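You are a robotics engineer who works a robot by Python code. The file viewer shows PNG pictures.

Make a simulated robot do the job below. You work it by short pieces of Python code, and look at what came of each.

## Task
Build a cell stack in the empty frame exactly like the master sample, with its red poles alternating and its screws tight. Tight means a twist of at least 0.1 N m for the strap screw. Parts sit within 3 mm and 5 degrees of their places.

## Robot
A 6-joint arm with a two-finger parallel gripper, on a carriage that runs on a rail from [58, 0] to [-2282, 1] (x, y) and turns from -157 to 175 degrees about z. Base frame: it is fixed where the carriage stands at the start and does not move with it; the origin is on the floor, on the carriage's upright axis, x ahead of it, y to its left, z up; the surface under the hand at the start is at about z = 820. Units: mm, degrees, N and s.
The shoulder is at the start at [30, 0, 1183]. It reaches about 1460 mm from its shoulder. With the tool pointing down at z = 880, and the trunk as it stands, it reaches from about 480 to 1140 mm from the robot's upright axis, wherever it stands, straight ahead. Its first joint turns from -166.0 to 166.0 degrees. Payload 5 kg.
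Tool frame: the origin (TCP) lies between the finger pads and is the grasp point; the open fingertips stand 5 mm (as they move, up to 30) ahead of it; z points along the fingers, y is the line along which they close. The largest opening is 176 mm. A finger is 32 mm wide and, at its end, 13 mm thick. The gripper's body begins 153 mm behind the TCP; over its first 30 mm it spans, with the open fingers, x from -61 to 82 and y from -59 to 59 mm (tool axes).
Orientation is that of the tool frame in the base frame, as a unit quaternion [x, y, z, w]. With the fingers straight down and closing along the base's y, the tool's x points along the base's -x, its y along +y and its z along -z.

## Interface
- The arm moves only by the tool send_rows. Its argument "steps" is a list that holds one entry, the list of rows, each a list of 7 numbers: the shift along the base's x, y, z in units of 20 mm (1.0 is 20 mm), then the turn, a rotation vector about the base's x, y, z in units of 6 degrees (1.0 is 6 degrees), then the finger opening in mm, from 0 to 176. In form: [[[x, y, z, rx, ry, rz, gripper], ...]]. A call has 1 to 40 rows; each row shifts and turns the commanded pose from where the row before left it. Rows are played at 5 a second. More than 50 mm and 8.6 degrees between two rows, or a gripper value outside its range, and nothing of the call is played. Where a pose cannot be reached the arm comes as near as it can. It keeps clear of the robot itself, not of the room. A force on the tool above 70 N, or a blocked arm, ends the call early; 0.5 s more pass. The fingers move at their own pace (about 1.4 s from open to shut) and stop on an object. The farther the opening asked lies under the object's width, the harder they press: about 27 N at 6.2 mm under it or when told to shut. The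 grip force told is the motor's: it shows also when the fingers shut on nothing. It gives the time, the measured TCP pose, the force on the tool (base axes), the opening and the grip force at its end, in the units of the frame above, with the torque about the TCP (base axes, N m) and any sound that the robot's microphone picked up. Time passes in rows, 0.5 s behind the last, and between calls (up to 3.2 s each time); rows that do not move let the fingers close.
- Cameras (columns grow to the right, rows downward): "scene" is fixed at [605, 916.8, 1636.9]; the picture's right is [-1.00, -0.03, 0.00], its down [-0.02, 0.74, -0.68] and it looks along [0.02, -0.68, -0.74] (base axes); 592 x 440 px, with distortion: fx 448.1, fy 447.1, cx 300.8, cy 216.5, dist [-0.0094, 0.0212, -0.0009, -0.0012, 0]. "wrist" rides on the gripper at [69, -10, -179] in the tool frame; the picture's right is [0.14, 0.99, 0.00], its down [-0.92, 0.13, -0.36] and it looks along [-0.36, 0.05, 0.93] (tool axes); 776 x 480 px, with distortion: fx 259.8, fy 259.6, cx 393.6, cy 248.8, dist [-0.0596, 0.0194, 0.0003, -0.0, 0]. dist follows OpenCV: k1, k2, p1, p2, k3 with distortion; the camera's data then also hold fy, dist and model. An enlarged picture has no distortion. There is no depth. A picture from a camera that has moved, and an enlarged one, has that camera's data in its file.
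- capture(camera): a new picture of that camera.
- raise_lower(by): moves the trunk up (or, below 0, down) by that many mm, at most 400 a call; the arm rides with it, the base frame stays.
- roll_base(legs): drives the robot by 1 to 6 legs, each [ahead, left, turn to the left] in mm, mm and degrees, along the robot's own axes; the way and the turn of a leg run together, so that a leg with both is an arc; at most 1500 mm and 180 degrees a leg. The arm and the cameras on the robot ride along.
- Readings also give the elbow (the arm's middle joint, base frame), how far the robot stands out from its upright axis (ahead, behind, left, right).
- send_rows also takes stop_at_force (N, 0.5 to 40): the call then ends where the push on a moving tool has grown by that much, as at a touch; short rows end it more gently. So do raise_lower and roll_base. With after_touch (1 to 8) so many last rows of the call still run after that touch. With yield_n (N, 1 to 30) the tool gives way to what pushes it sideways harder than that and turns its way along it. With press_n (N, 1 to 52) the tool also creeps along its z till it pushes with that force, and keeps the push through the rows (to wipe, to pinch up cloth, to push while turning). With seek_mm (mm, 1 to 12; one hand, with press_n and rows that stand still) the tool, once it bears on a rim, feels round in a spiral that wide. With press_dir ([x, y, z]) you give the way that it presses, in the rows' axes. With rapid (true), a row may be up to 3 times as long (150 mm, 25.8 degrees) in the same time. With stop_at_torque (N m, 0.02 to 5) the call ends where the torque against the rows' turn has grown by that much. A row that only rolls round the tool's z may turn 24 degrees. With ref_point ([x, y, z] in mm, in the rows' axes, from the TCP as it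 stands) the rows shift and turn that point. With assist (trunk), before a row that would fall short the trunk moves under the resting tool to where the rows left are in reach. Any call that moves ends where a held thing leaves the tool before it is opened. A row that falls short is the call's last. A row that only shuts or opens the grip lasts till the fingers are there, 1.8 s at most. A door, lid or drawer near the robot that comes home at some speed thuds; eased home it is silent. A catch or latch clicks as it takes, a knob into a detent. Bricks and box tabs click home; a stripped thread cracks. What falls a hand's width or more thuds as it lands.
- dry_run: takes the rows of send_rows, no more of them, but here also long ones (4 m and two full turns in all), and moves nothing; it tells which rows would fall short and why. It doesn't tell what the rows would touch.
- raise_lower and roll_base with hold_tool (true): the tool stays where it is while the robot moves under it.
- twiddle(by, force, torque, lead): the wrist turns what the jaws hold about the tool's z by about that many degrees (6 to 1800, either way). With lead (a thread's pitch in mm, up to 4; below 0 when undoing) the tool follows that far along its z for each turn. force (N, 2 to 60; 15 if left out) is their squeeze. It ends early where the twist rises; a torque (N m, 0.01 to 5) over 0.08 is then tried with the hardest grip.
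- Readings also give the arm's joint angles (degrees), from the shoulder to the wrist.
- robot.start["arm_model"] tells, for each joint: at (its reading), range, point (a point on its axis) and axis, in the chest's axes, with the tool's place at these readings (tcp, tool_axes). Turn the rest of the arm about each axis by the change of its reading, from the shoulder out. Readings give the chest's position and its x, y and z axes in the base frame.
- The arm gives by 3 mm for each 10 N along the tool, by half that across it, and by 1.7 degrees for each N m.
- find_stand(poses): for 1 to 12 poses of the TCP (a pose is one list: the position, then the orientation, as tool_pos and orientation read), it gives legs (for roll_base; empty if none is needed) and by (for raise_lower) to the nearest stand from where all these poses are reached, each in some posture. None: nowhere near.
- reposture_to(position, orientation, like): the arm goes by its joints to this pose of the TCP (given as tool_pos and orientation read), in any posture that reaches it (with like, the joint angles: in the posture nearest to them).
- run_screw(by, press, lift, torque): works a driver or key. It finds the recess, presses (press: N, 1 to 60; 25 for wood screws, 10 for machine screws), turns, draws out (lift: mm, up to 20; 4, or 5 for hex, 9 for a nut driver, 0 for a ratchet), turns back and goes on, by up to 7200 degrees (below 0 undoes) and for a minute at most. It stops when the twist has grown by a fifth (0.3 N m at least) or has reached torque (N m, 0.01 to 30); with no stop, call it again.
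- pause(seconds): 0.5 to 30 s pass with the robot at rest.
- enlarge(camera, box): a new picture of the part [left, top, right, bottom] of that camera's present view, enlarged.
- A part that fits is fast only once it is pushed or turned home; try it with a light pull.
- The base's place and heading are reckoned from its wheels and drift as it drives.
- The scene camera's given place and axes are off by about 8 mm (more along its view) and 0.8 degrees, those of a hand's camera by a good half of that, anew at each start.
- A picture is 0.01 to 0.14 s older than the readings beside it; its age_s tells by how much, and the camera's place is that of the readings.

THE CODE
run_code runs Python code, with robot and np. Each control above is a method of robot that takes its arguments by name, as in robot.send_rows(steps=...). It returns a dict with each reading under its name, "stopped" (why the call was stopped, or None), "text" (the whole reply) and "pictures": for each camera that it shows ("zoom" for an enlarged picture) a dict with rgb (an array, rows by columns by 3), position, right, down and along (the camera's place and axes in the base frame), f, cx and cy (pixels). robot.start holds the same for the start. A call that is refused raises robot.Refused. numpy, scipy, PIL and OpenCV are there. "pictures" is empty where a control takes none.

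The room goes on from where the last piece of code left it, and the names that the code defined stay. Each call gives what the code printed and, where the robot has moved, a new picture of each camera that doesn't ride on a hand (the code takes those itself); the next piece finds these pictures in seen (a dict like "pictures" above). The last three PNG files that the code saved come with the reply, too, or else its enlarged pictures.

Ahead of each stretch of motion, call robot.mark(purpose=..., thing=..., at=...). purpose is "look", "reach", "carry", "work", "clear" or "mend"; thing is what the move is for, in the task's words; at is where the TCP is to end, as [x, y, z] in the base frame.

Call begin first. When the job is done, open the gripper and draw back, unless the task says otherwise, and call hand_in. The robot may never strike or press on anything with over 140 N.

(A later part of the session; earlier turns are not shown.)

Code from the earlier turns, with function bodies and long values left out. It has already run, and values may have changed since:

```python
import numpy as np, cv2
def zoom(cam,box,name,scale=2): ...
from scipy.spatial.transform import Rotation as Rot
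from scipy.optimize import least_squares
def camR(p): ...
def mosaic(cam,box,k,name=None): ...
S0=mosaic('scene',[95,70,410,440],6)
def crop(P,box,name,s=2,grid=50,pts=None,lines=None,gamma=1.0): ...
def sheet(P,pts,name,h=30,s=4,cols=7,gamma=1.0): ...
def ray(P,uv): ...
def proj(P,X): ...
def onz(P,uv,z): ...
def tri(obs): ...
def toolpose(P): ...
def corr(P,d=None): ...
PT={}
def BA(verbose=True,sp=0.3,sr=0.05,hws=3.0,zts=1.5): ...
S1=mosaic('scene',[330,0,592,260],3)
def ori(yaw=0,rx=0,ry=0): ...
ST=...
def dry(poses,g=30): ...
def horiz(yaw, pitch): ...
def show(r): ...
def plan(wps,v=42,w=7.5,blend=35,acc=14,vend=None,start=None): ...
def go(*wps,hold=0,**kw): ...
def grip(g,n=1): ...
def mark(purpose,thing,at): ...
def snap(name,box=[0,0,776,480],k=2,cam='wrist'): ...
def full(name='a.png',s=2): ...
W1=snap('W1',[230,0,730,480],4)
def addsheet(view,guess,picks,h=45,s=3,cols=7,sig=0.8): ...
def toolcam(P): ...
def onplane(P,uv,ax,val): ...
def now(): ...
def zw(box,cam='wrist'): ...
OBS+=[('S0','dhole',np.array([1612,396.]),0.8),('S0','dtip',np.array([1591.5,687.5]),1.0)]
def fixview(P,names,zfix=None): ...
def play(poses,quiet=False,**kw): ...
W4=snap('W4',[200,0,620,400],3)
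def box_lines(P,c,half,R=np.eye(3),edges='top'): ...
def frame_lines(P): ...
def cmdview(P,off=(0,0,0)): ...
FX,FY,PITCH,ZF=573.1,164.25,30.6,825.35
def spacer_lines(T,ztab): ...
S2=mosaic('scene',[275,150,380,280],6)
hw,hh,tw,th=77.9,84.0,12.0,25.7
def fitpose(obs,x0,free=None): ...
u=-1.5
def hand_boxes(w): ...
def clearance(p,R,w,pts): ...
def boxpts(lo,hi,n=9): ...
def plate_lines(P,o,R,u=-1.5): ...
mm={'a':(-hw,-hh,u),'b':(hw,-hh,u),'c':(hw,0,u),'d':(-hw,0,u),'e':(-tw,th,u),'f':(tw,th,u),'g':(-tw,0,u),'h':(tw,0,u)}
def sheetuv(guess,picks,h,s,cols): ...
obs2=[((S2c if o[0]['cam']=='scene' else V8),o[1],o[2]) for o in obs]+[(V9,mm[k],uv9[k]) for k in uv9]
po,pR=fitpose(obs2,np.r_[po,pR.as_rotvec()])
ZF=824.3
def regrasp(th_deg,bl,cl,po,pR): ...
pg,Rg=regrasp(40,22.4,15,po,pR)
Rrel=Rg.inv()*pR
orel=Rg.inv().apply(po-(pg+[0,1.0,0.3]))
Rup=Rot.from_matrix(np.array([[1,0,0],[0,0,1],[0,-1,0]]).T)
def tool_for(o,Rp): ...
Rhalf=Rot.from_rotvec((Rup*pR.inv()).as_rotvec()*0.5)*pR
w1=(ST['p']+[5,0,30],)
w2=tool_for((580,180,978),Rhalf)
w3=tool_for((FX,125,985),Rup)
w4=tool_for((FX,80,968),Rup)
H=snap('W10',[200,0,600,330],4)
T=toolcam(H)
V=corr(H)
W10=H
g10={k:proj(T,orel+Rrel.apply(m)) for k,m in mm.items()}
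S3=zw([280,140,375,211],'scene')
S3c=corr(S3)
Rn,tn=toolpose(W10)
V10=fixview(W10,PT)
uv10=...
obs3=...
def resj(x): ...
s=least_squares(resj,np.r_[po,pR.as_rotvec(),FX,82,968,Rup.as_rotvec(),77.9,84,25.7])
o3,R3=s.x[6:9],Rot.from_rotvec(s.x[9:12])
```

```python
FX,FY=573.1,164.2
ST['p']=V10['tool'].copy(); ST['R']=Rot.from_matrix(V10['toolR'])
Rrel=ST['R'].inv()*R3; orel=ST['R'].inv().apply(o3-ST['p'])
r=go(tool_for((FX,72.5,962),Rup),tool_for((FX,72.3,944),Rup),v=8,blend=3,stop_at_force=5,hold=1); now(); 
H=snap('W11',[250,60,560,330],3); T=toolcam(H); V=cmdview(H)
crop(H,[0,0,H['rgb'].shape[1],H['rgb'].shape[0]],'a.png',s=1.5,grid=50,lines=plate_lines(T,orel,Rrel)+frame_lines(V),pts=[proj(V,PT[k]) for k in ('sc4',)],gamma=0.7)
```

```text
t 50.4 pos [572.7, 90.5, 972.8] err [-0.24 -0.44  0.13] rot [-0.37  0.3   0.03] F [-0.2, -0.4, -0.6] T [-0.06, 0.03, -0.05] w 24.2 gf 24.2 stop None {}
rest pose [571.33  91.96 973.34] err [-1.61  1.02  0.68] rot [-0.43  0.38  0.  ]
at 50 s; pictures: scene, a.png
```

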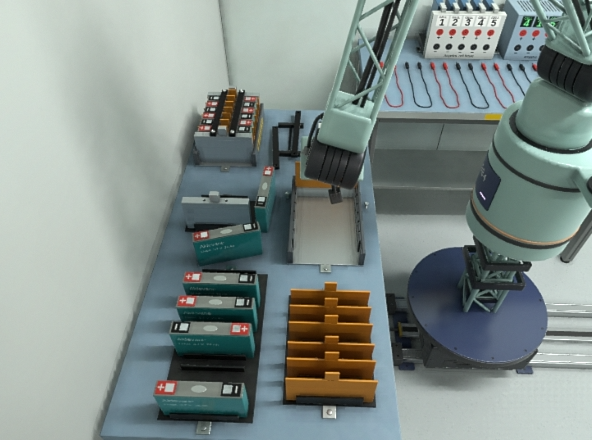

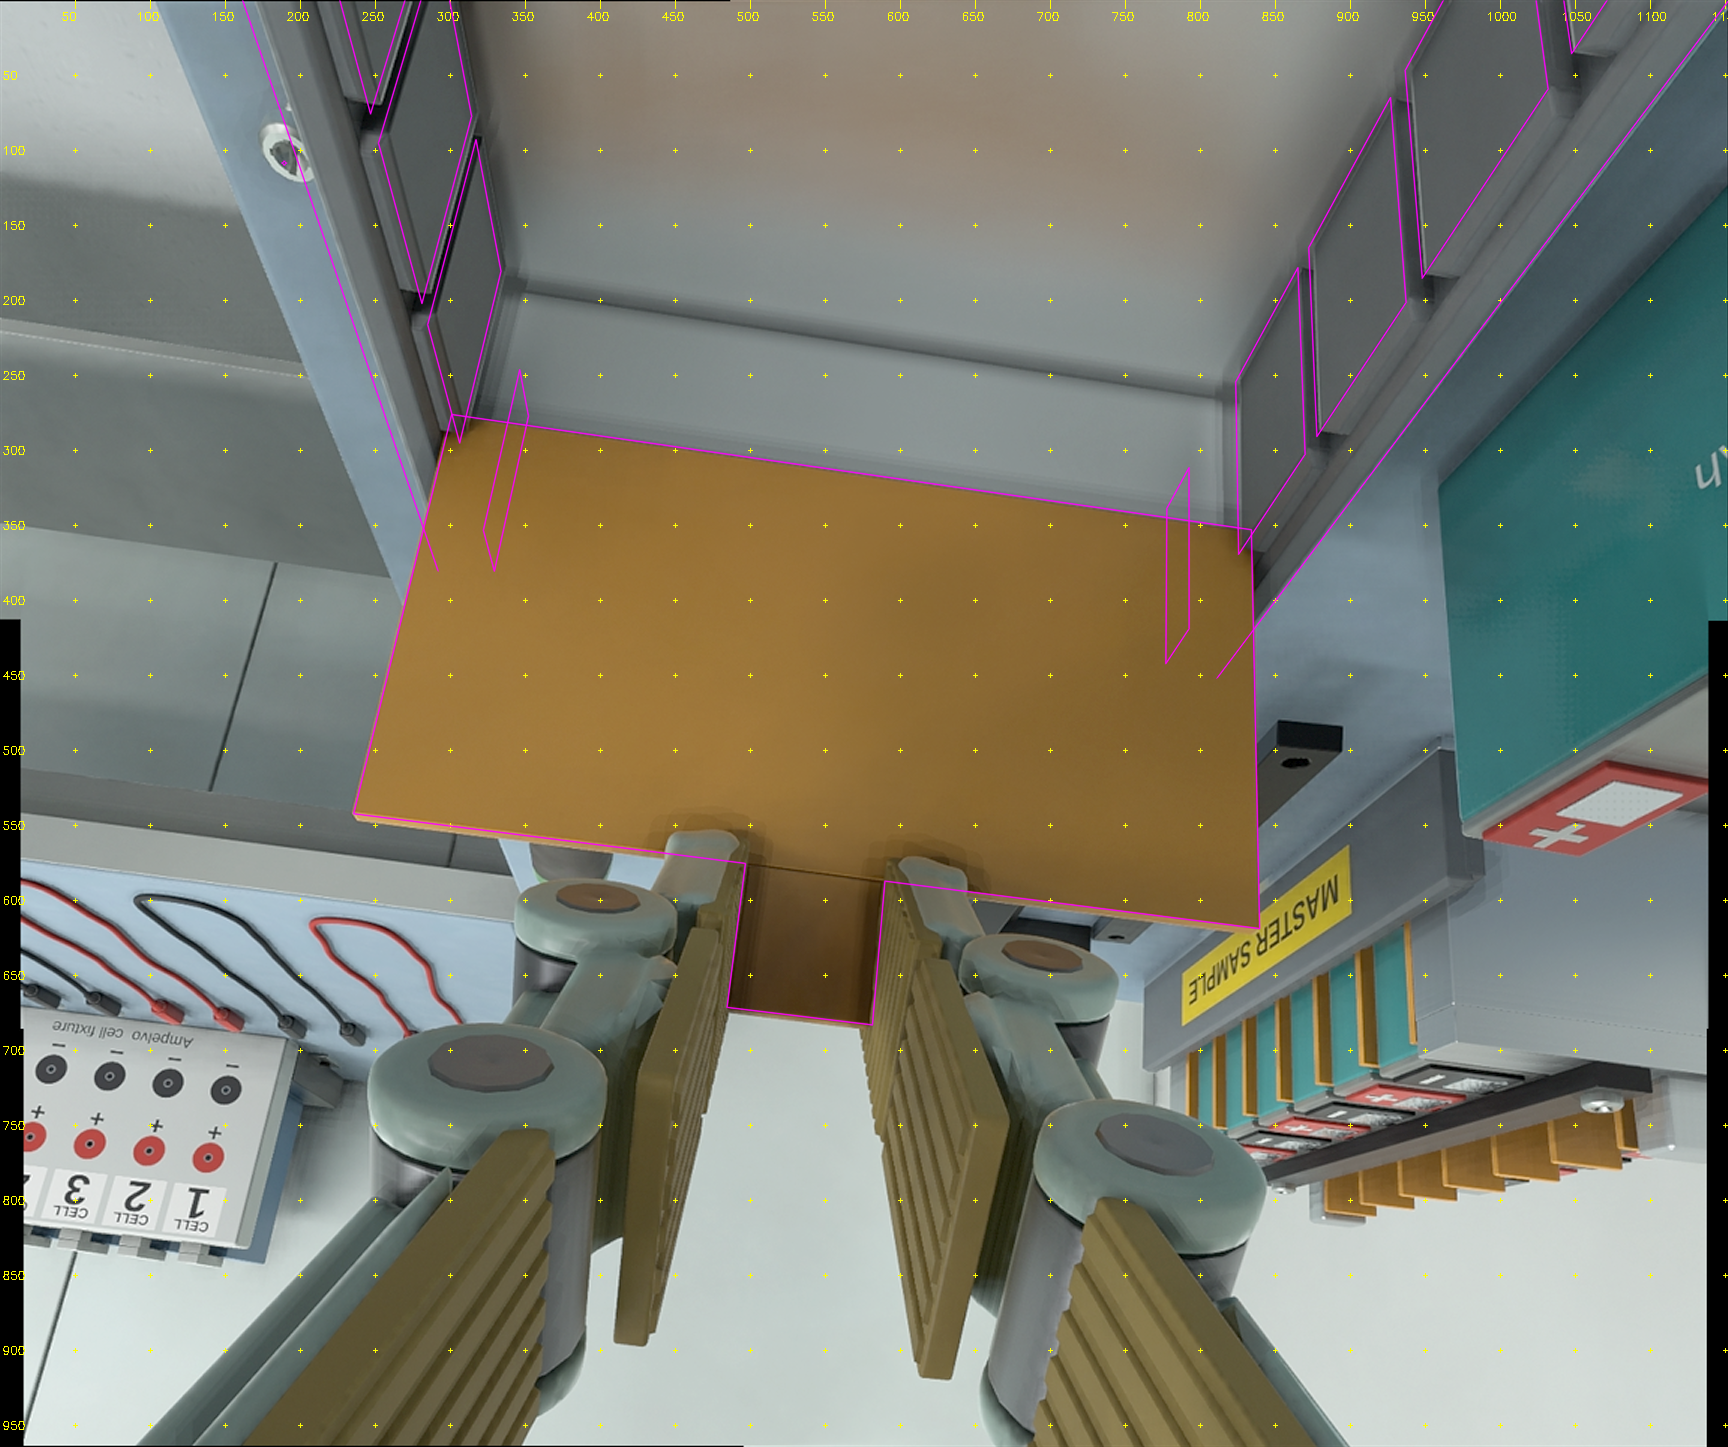

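```python
r=go(tool_for((FX+0.6,72.3,938),Rup),tool_for((FX+0.6,72.3,909),Rup),v=8,blend=3,stop_at_force=5,hold=1); now(); print(ST['p']+ST['R'].apply(orel))
H=snap('W12',[250,60,560,330],3); T=toolcam(H); V=cmdview(H)
crop(H,[0,0,H['rgb'].shape[1],H['rgb'].shape[0]],'a.png',s=1.5,grid=50,lines=plate_lines(T,orel,Rrel),gamma=0.7)
```

```text
t 52.5 pos [573.3, 90.3, 938.8] err [-0.24 -0.64  1.13] rot [-0.37  0.09 -0.05] F [0.1, -1.0, -0.4] T [-0.14, 0.0, 0.14] w 24.2 gf 24.4 stop None {}
rest pose [573.88  91.67 939.53] err [0.35 0.73 1.86] rot [-0.29  0.21 -0.16]
[573.7  72.3 909. ]
at 53 s; pictures: scene, a.png
```

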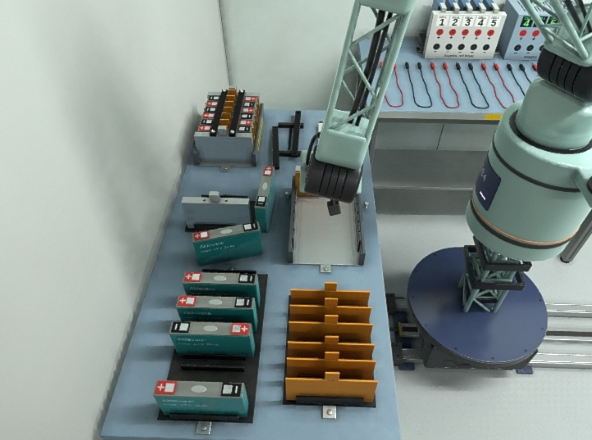

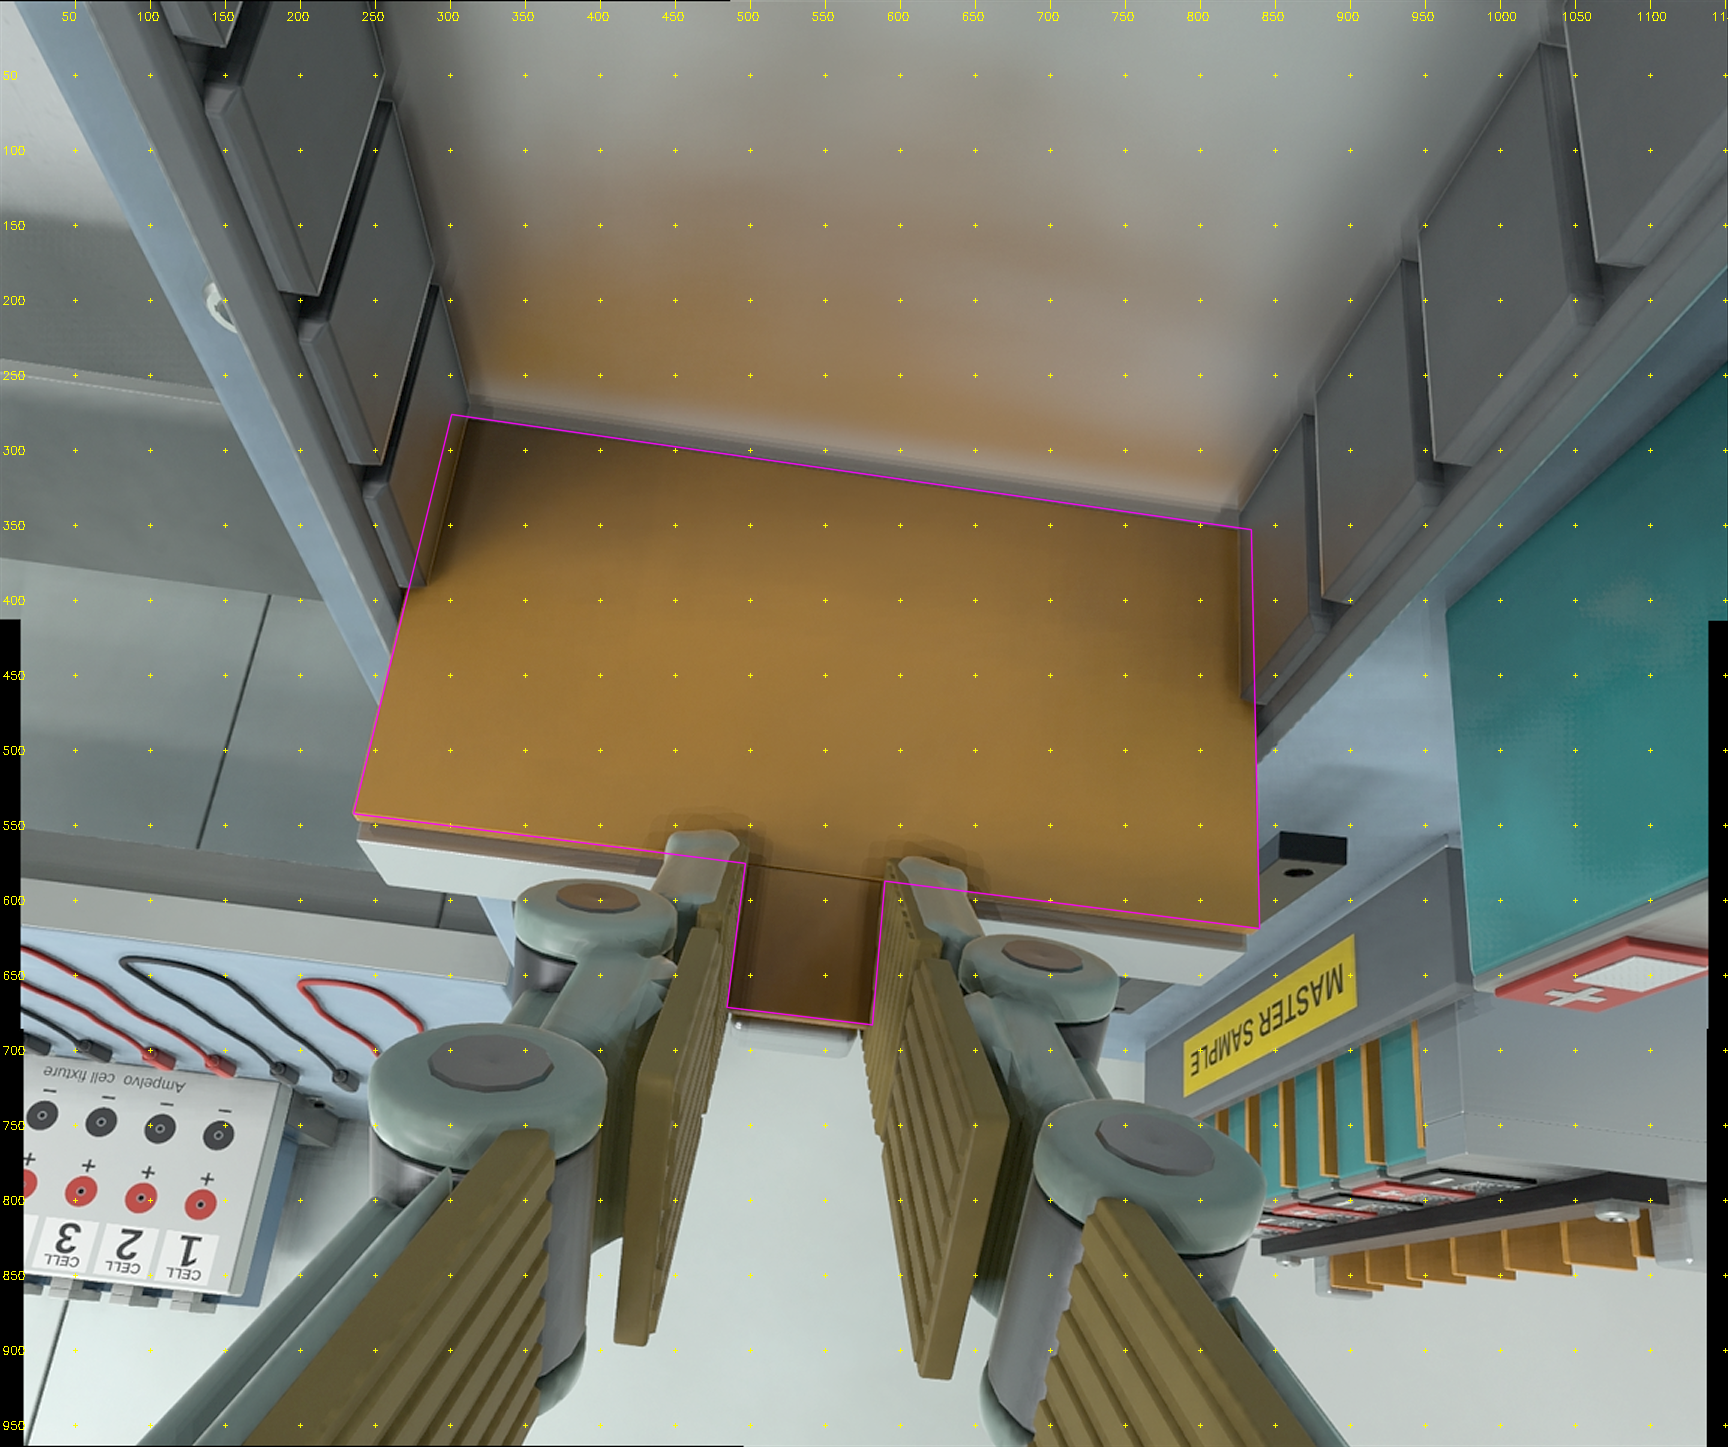

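```python
V4=fixview(W4,PT); V1=fixview(W1,PT)
ZC=PT['cA'][2]-0.3; print(PT['cA'],PT['cB'],PT['cC'])
cA=np.array([onz(V4,np.array(uv)/1.2,ZC) for uv in [(674,228),(659,364),(1325,389),(1285,511)]]); print(cA,cA.mean(0))
d=(cA[2]+cA[3]-cA[0]-cA[1])/2; yawA=np.degrees(np.arctan2(-d[0],d[1])); print(np.linalg.norm(d),yawA)
cB=np.array([onz(V1,uv,ZC) for uv in [(1405,405),(1397,529),(2092,296),(2057,428)]]); d=(cB[2]+cB[3]-cB[0]-cB[1])/2; yawB=np.degrees(np.arctan2(d[1],d[0])); print(cB.mean(0),np.linalg.norm(d),yawB)
# the other bench
Sc=corr(S0); S1c=corr(S1)
for a,b in [((577/1.6,262/1.6),(419,1137)),((593/1.6,192/1.6),(403,1197)),((815/1.6,265/1.6),(214,1112))]: print('socket',tri([(S1c,a),(V10,b)]))
print('lead loop',tri([(S1c,(380/1.6,550/1.6)),(V10,(515,978))]),tri([(S1c,(521/1.6,553/1.6)),(V10,(362,957))]))
mark('clear','first spacer',ST['p']+[0,40,50])
grip(33,1)
RA=ori(yawA); pA=np.r_[PT['cA'][:2],0]+RA.apply([5,0,0]); print(pA)
mark('reach','first cell',(pA[0],pA[1],897))
r=go((ST['p']+[0,35,40],None,33),((640,140,1010),ori(-45,rx=-12),168),((pA[0],pA[1],1000),RA,168),((pA[0],pA[1],945),),hold=1); now()
H=snap('W13',[170,60,620,330],3); T=toolcam(H); V=corr(H)
crop(H,[0,0,H['rgb'].shape[1],H['rgb'].shape[0]],'a.png',s=1.2,grid=50,lines=box_lines(V,np.r_[PT['cA'][:2],ZC],(13.25,74,0),Rot.from_euler('z',yawA,degrees=True).as_matrix()),gamma=0.8)
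```

```text
[722.98 123.17 908.17] [794.78 272.58 908.16] [788.08 400.58 911.96]
[[705.84  51.41 907.87]
 [731.08  49.74 907.87]
 [715.68 196.52 907.87]
 [740.74 195.22 907.87]] [723.33 123.22 907.87]
145.62011265335755 -3.838272594291625
[793.87 272.16 907.87] 147.29422726410672 15.940748558022221
socket (array([ 152.28, -715.98,  865.13]), [0.42, 0.42])
socket (array([ 153.25, -713.78,  921.67]), [0.21, 0.21])
socket (array([ -33.18, -717.16,  864.83]), [1.25, 1.25])
lead loop (array([ 337.37, -359.23,  827.44]), [3.88, 3.88]) (array([ 241.94, -360.7 ,  826.13]), [3.5, 3.5])
t 53.3 pos [573.4, 90.7, 938.7] err [-0.14 -0.24  1.03] rot [-0.22  0.3   0.03] F [-0.2, -0.9, 0.3] T [0.01, 0.02, 0.01] w 32.9 gf 0.1 stop None {}
[717.99 123.51   0.  ]
t 57.5 pos [720.1, 123.8, 945.0] err [2.11 0.29 0.  ] rot [-0.12 -0.23  0.17] F [0.7, -0.4, -0.7] T [0.08, 0.0, 0.05] w 167.7 gf 0.0 stop None {}
rest pose [720.43 123.92 946.27] err [2.44 0.41 1.27] rot [-0.15 -0.04  0.12]
at 57 s; pictures: scene, a.png
```

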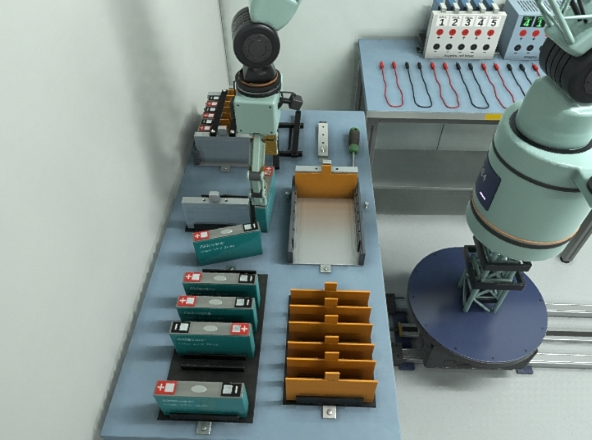

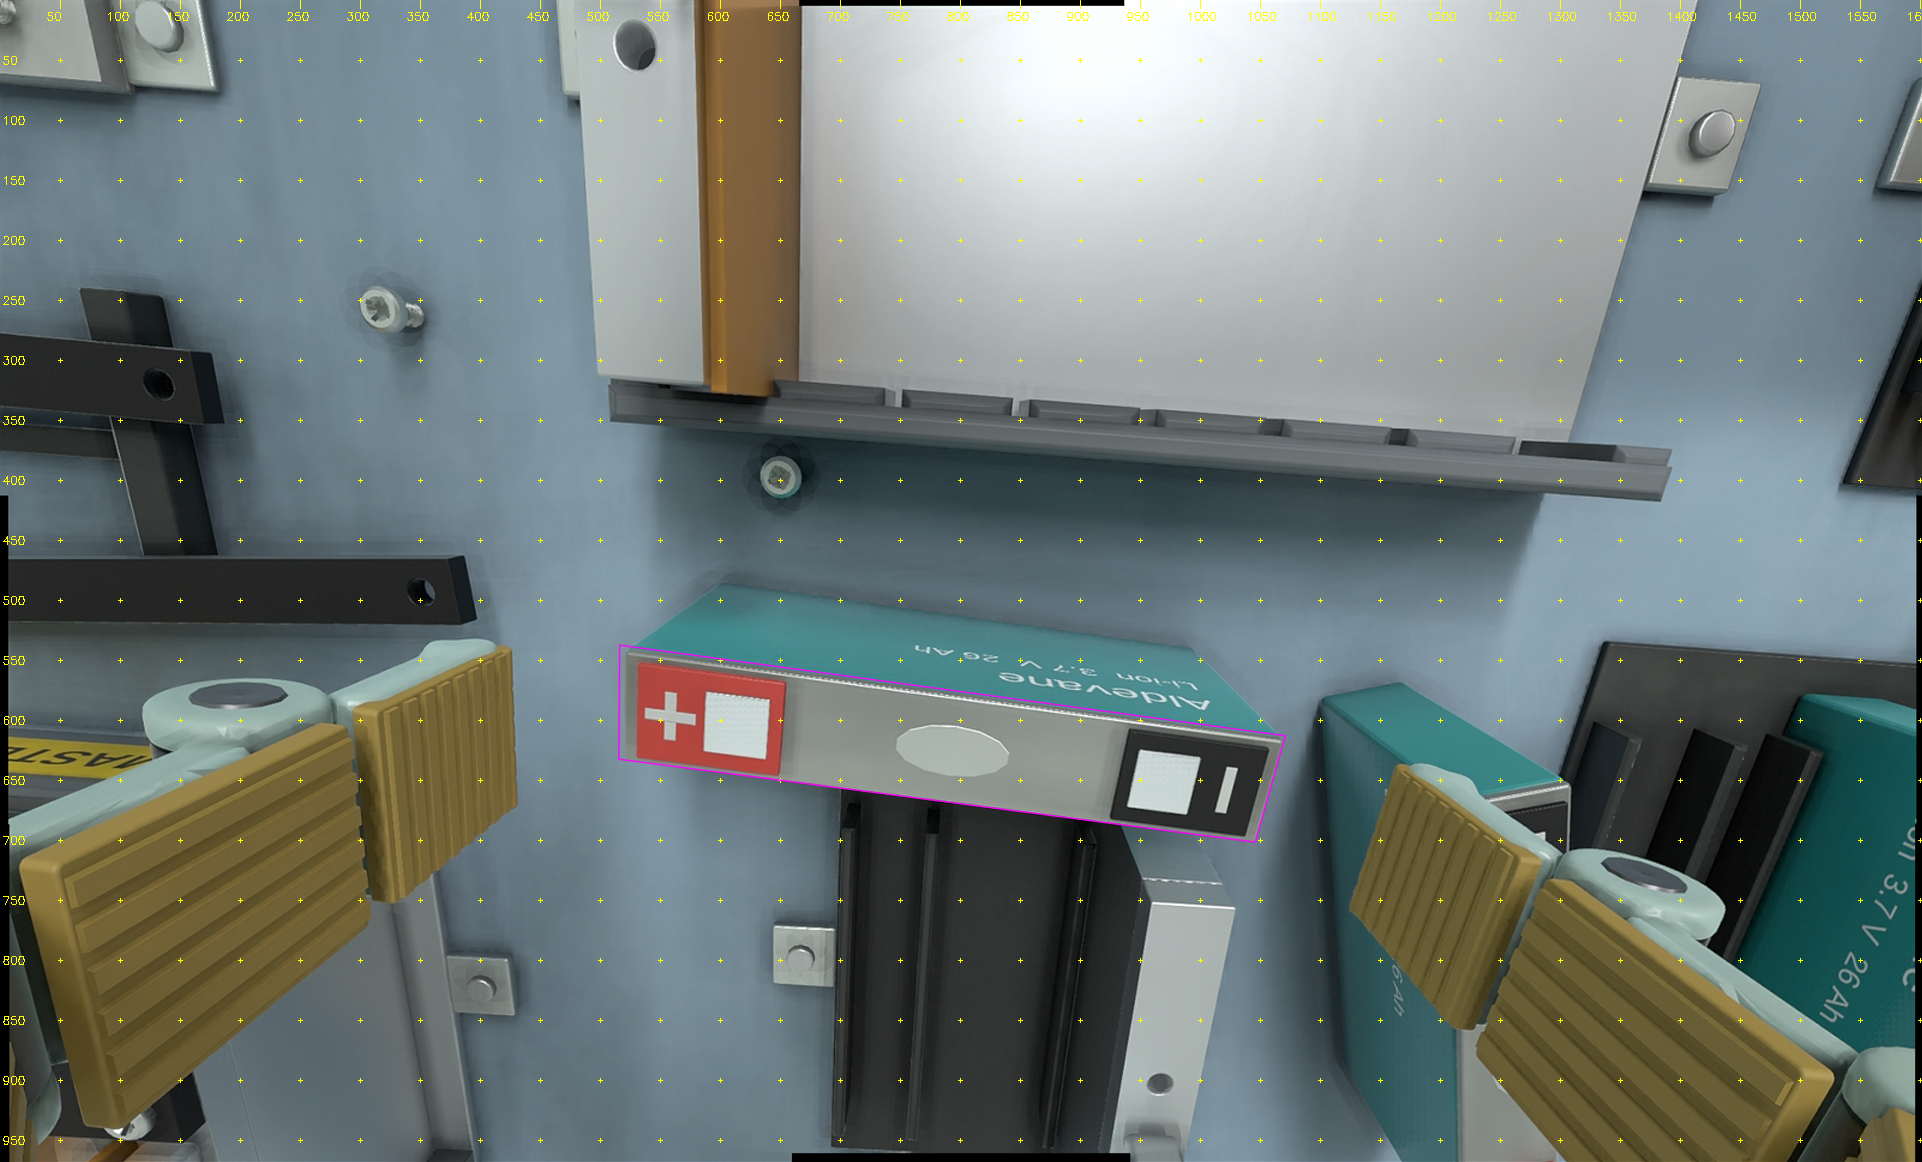

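```python
print(onplane(T,(426.5,538),0,15.9),onplane(T,(1165,636),0,15.9),onplane(T,(431,671),0,-15.9))
def rezero():
    R,t=now(); t2=np.array(ST['last']['tool_pos']); R2=Rot.from_quat(ST['last']['orientation'])
    ST['p']=0.6*t+0.4*t2; ST['R']=Rot.concatenate([Rot.from_matrix(R),R2]).mean(weights=[.7,.3])
ST['p']=ST['p']+np.array([2.0,0.3,0.6])
r=go(((pA[0],pA[1],896),RA,165),v=25,vend=8)
r=grip(135,2); now()
H=snap('H_cA',[170,150,620,330],3); T=toolcam(H)
print(onplane(T,(466,232),0,15.9))
crop(H,[0,0,H['rgb'].shape[1],H['rgb'].shape[0]],'a.png',s=1.2,grid=50,lines=box_lines(T,(-5,0,896-ZC),(13.25,74,0)),gamma=0.8)
```

```text
[ 15.9  -84.71  10.03] [15.9  85.24  9.96] [-15.9  -84.25   8.75]
t 58.8 pos [717.8, 123.4, 895.5] err [-0.19 -0.11 -0.5 ] rot [-0.   -0.11  0.17] F [0.7, 0.4, 0.0] T [0.0, 0.01, -0.01] w 164.7 gf 0.1 stop None {}
t 59.7 pos [717.6, 123.0, 895.7] err [-0.39 -0.51 -0.3 ] rot [-0.12 -0.11  0.17] F [-2.0, -0.5, 4.8] T [2.35, -0.21, 0.1] w 148.0 gf 26.4 stop None {}
rest pose [717.1  123.22 896.4 ] err [-0.89 -0.29  0.4 ] rot [-0.11 -0.05  0.02]
[ 15.9  -85.12  37.83]
at 60 s; pictures: scene, a.png
```

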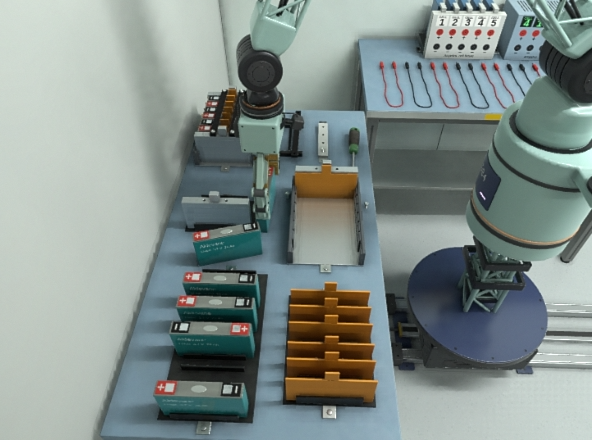

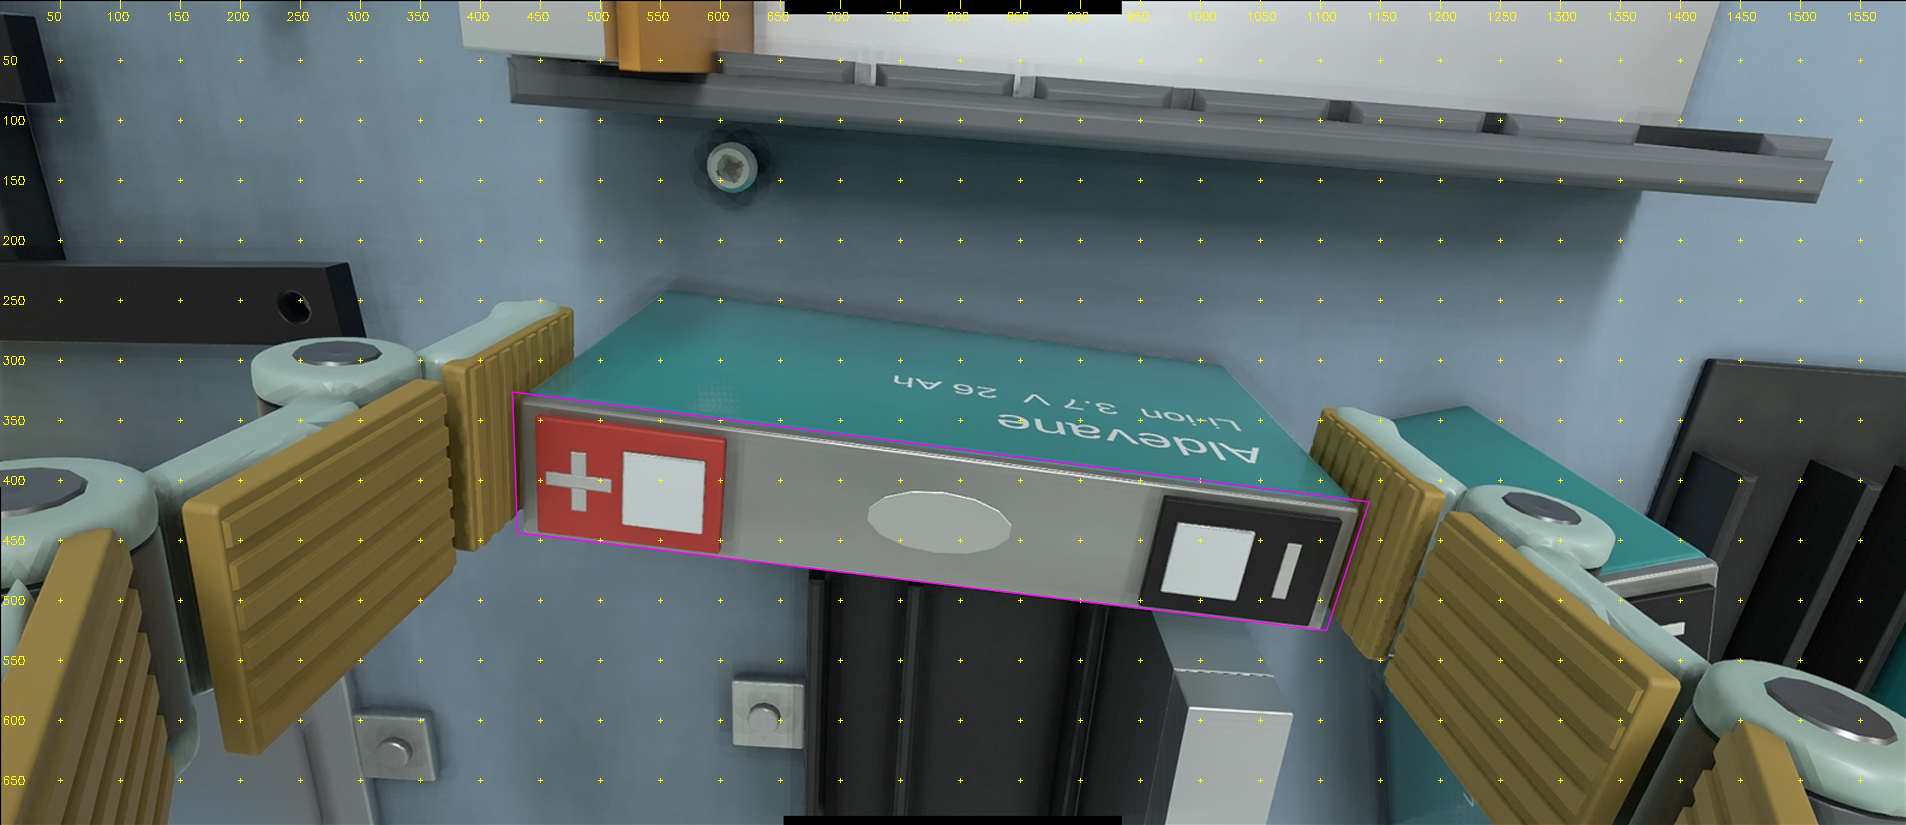

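```python
print('tip at 148',onplane(T,(478,256),0,15.9))
CY=[FY+(i-2.5)*PITCH for i in range(6)]; SY=[FY+(i-3)*PITCH for i in range(7)]
mark('carry','first cell',(FX,CY[0]+6,901))
r=go(((pA[0],pA[1],935),),v=20,acc=6); 
r=go(((pA[0],pA[1],1030),),((FX,CY[0]+6+8,1030),ori(-90)),((FX,CY[0]+6+8,958),),hold=2,v=36,acc=10,blend=25); now()
H=snap('W14',[170,0,620,330],3); T=toolcam(H); V=corr(H)
def cell_lines(P,c,R=np.eye(3)): return box_lines(P,np.array(c)+R@[0,0,44.3],(13.25,74,44.3),R,edges='all')
crop(H,[0,0,H['rgb'].shape[1],H['rgb'].shape[0]],'a.png',s=1.2,grid=50,lines=cell_lines(T,(-6,0,-11.8))+frame_lines(V),pts=[proj(V,PT[k]) for k in ('sc4','sc2','fb1')],gamma=0.8)
```

```text
tip at 148 [ 15.9  -74.44  17.1 ]
t 61.0 pos [716.8, 124.6, 935.5] err [-1.19  1.09  0.5 ] rot [-0.23  0.01  0.17] F [0.5, -1.3, -6.4] T [-0.02, 0.06, 0.04] w 148.0 gf 26.1 stop None {}
t 65.5 pos [571.0, 101.0, 958.2] err [-2.1 -0.7  0.2] rot [-0.57  0.41  0.16] F [-0.3, -0.5, -6.9] T [0.07, 0.01, -0.01] w 148.0 gf 26.8 stop None {}
rest pose [571.05 101.4  959.1 ] err [-2.05 -0.3   1.1 ] rot [-0.35  0.45  0.37]
at 66 s; pictures: scene, a.png
```

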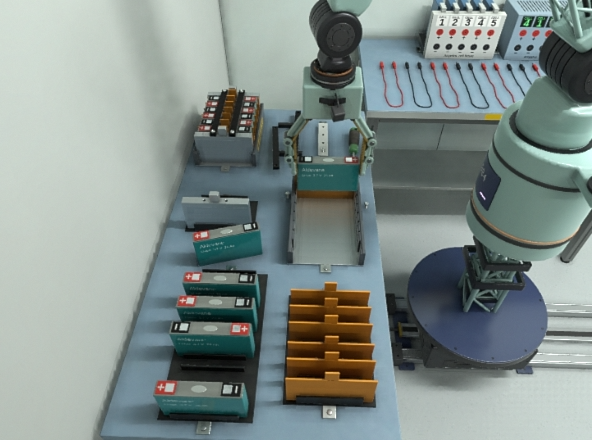

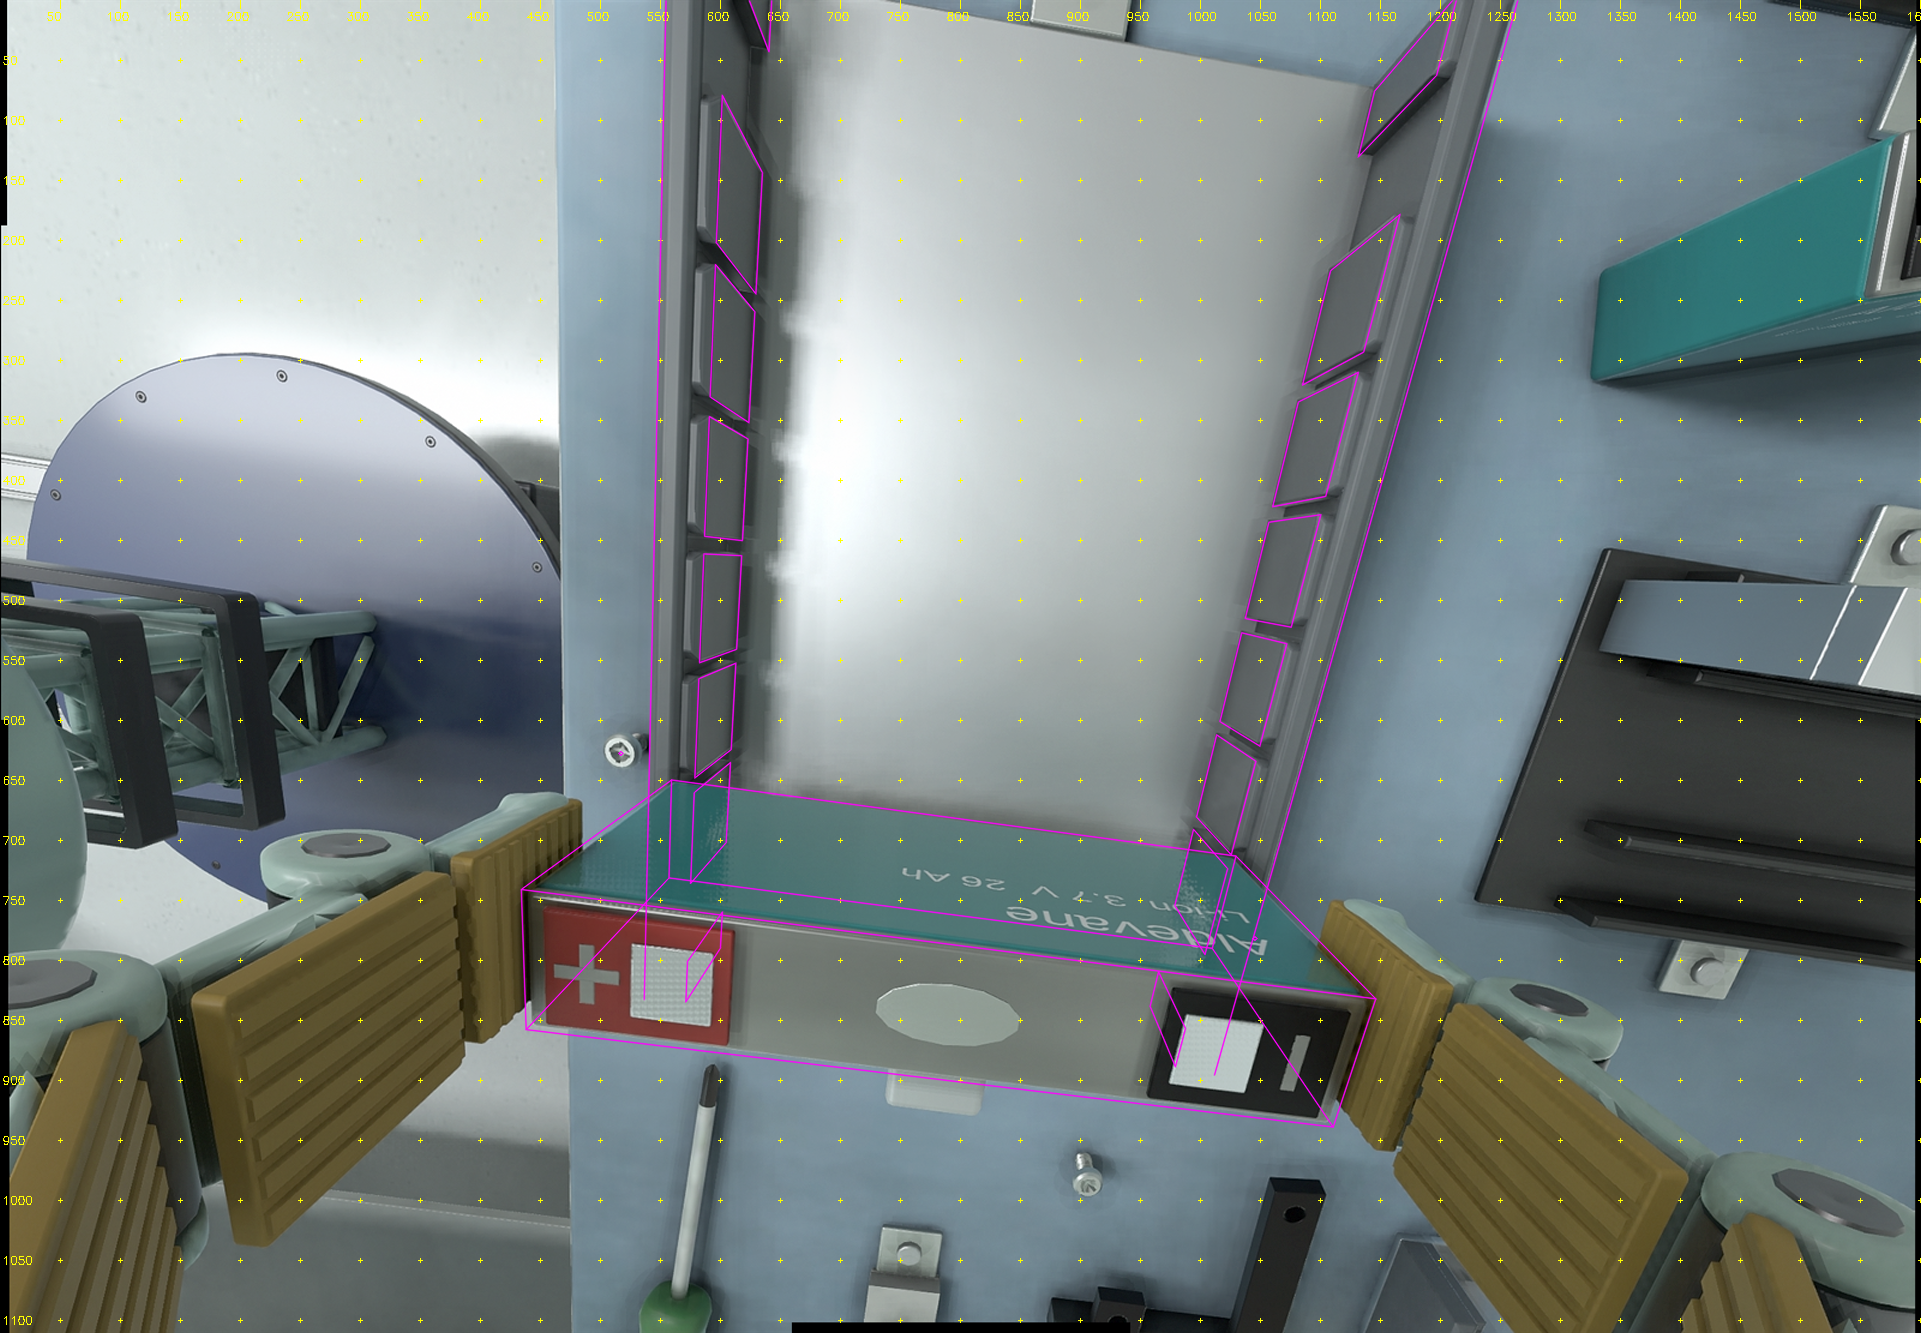

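```python
rezero()
zseat=ZF+76.8
r=go(((FX,CY[0]+6+5,950),ori(-90)),((FX,CY[0]+6+3,zseat+8),),((FX,CY[0]+6+0.3,zseat+3),),v=10,blend=4,stop_at_force=7,hold=1); now()
H=snap('W15',[170,0,620,330],3); T=toolcam(H); V=corr(H)
crop(H,[0,0,H['rgb'].shape[1],H['rgb'].shape[0]],'a.png',s=1.2,grid=50,lines=cell_lines(T,(-6,0,-11.8))[4:8]+frame_lines(V),pts=[proj(V,PT[k]) for k in ('sc4','sc2','fb1')],gamma=0.8)
```

```text
rest pose [571.05 101.4  959.1 ] err [-2.05 -0.3   1.1 ] rot [-0.35  0.45  0.37]
t 68.4 pos [573.8, 95.0, 903.2] err [ 0.7  1.  -0.9] rot [ 0.16  0.   -0.24] F [-1.2, -0.6, -6.7] T [0.06, 0.05, -0.01] w 148.0 gf 26.8 stop None {}
rest pose [573.96  93.94 904.41] err [ 0.86 -0.06  0.31] rot [ 0.27  0.04 -0.19]
at 68 s; pictures: scene, a.png
```

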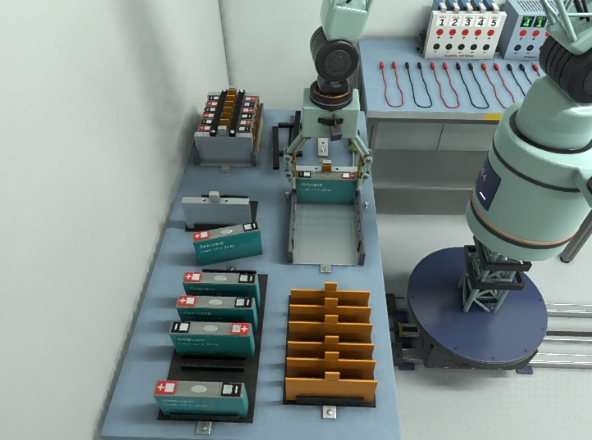

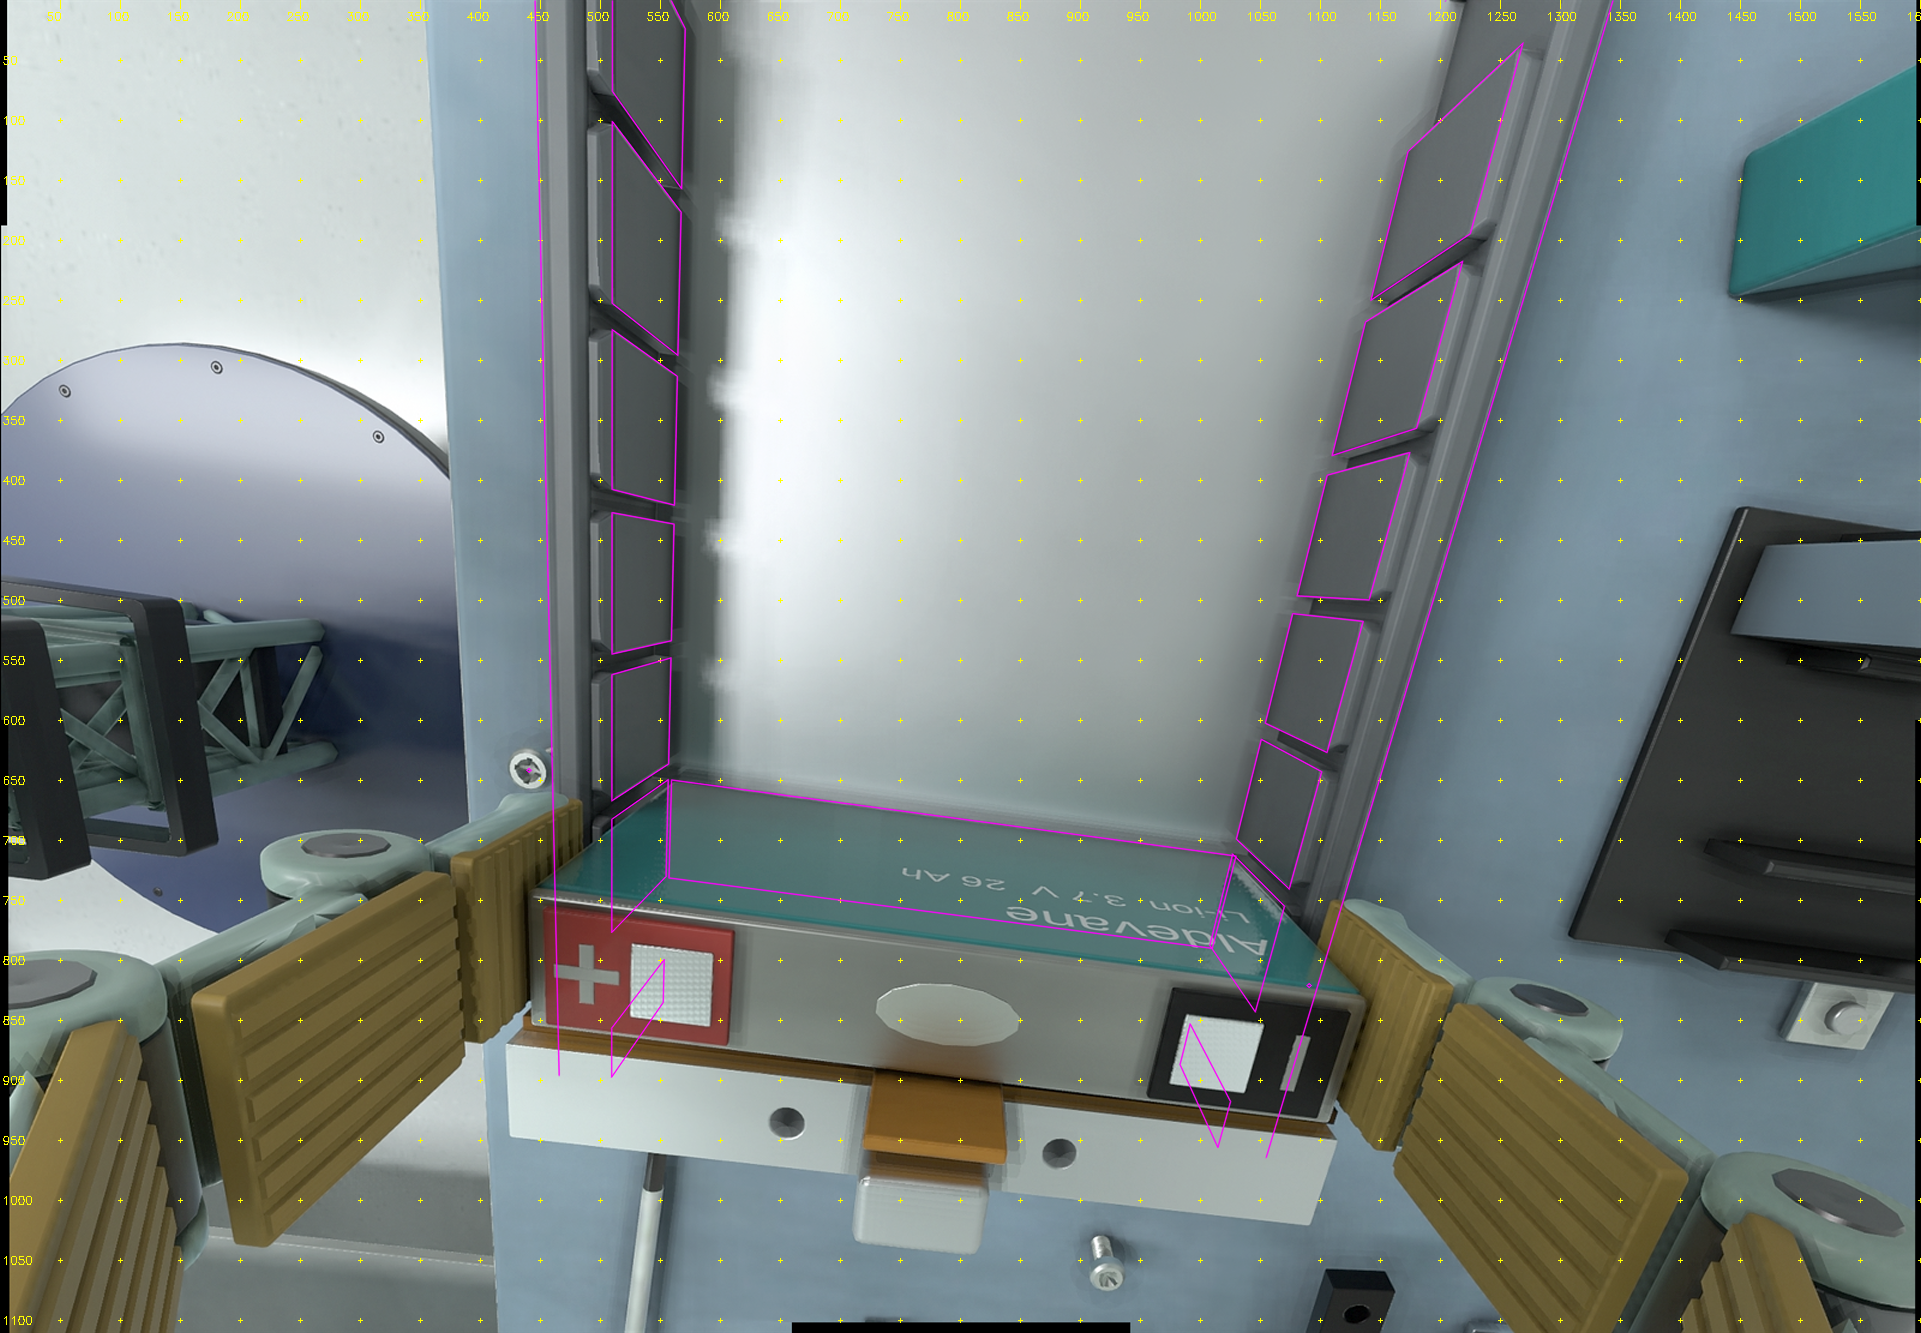

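```python
p=ST['p']
r=go((p+[-0.5,-1.2,-1.5],),(p+[-0.5,-1.2,-4.6],),v=2.5,blend=0,hold=2); now()
mark('clear','first cell',(FX,93,960))
r=grip(160,1); now()
H=snap('W16',[230,150,560,330],4); V=corr(H)
crop(H,[0,0,H['rgb'].shape[1],H['rgb'].shape[0]],'a.png',s=1.2,grid=50,lines=box_lines(V,(FX,CY[0],ZF+44.3),(74,13.25,44.3),edges='all'),pts=[proj(V,PT[k]) for k in ('sc4','sc1')],gamma=0.8)
```

```text
t 69.7 pos [573.1, 93.8, 900.9] err [0.5 1.  1.4] rot [ 0.    0.   -0.16] F [1.2, 0.3, -6.2] T [0.03, 0.11, -0.04] w 148.0 gf 27.2 stop None {}
rest pose [573.37  93.41 901.86] err [0.77 0.61 2.36] rot [ 0.15 -0.03 -0.02]
t 70.6 pos [573.4, 93.9, 901.0] err [0.8 1.1 1.5] rot [ 0.16 -0.16 -0.16] F [1.2, 0.3, 0.0] T [0.01, 0.01, 0.01] w 159.5 gf 0.1 stop None {}
rest pose [573.56  92.93 901.49] err [0.96 0.13 1.99] rot [ 0.23 -0.17 -0.22]
at 71 s; pictures: scene, a.png
```

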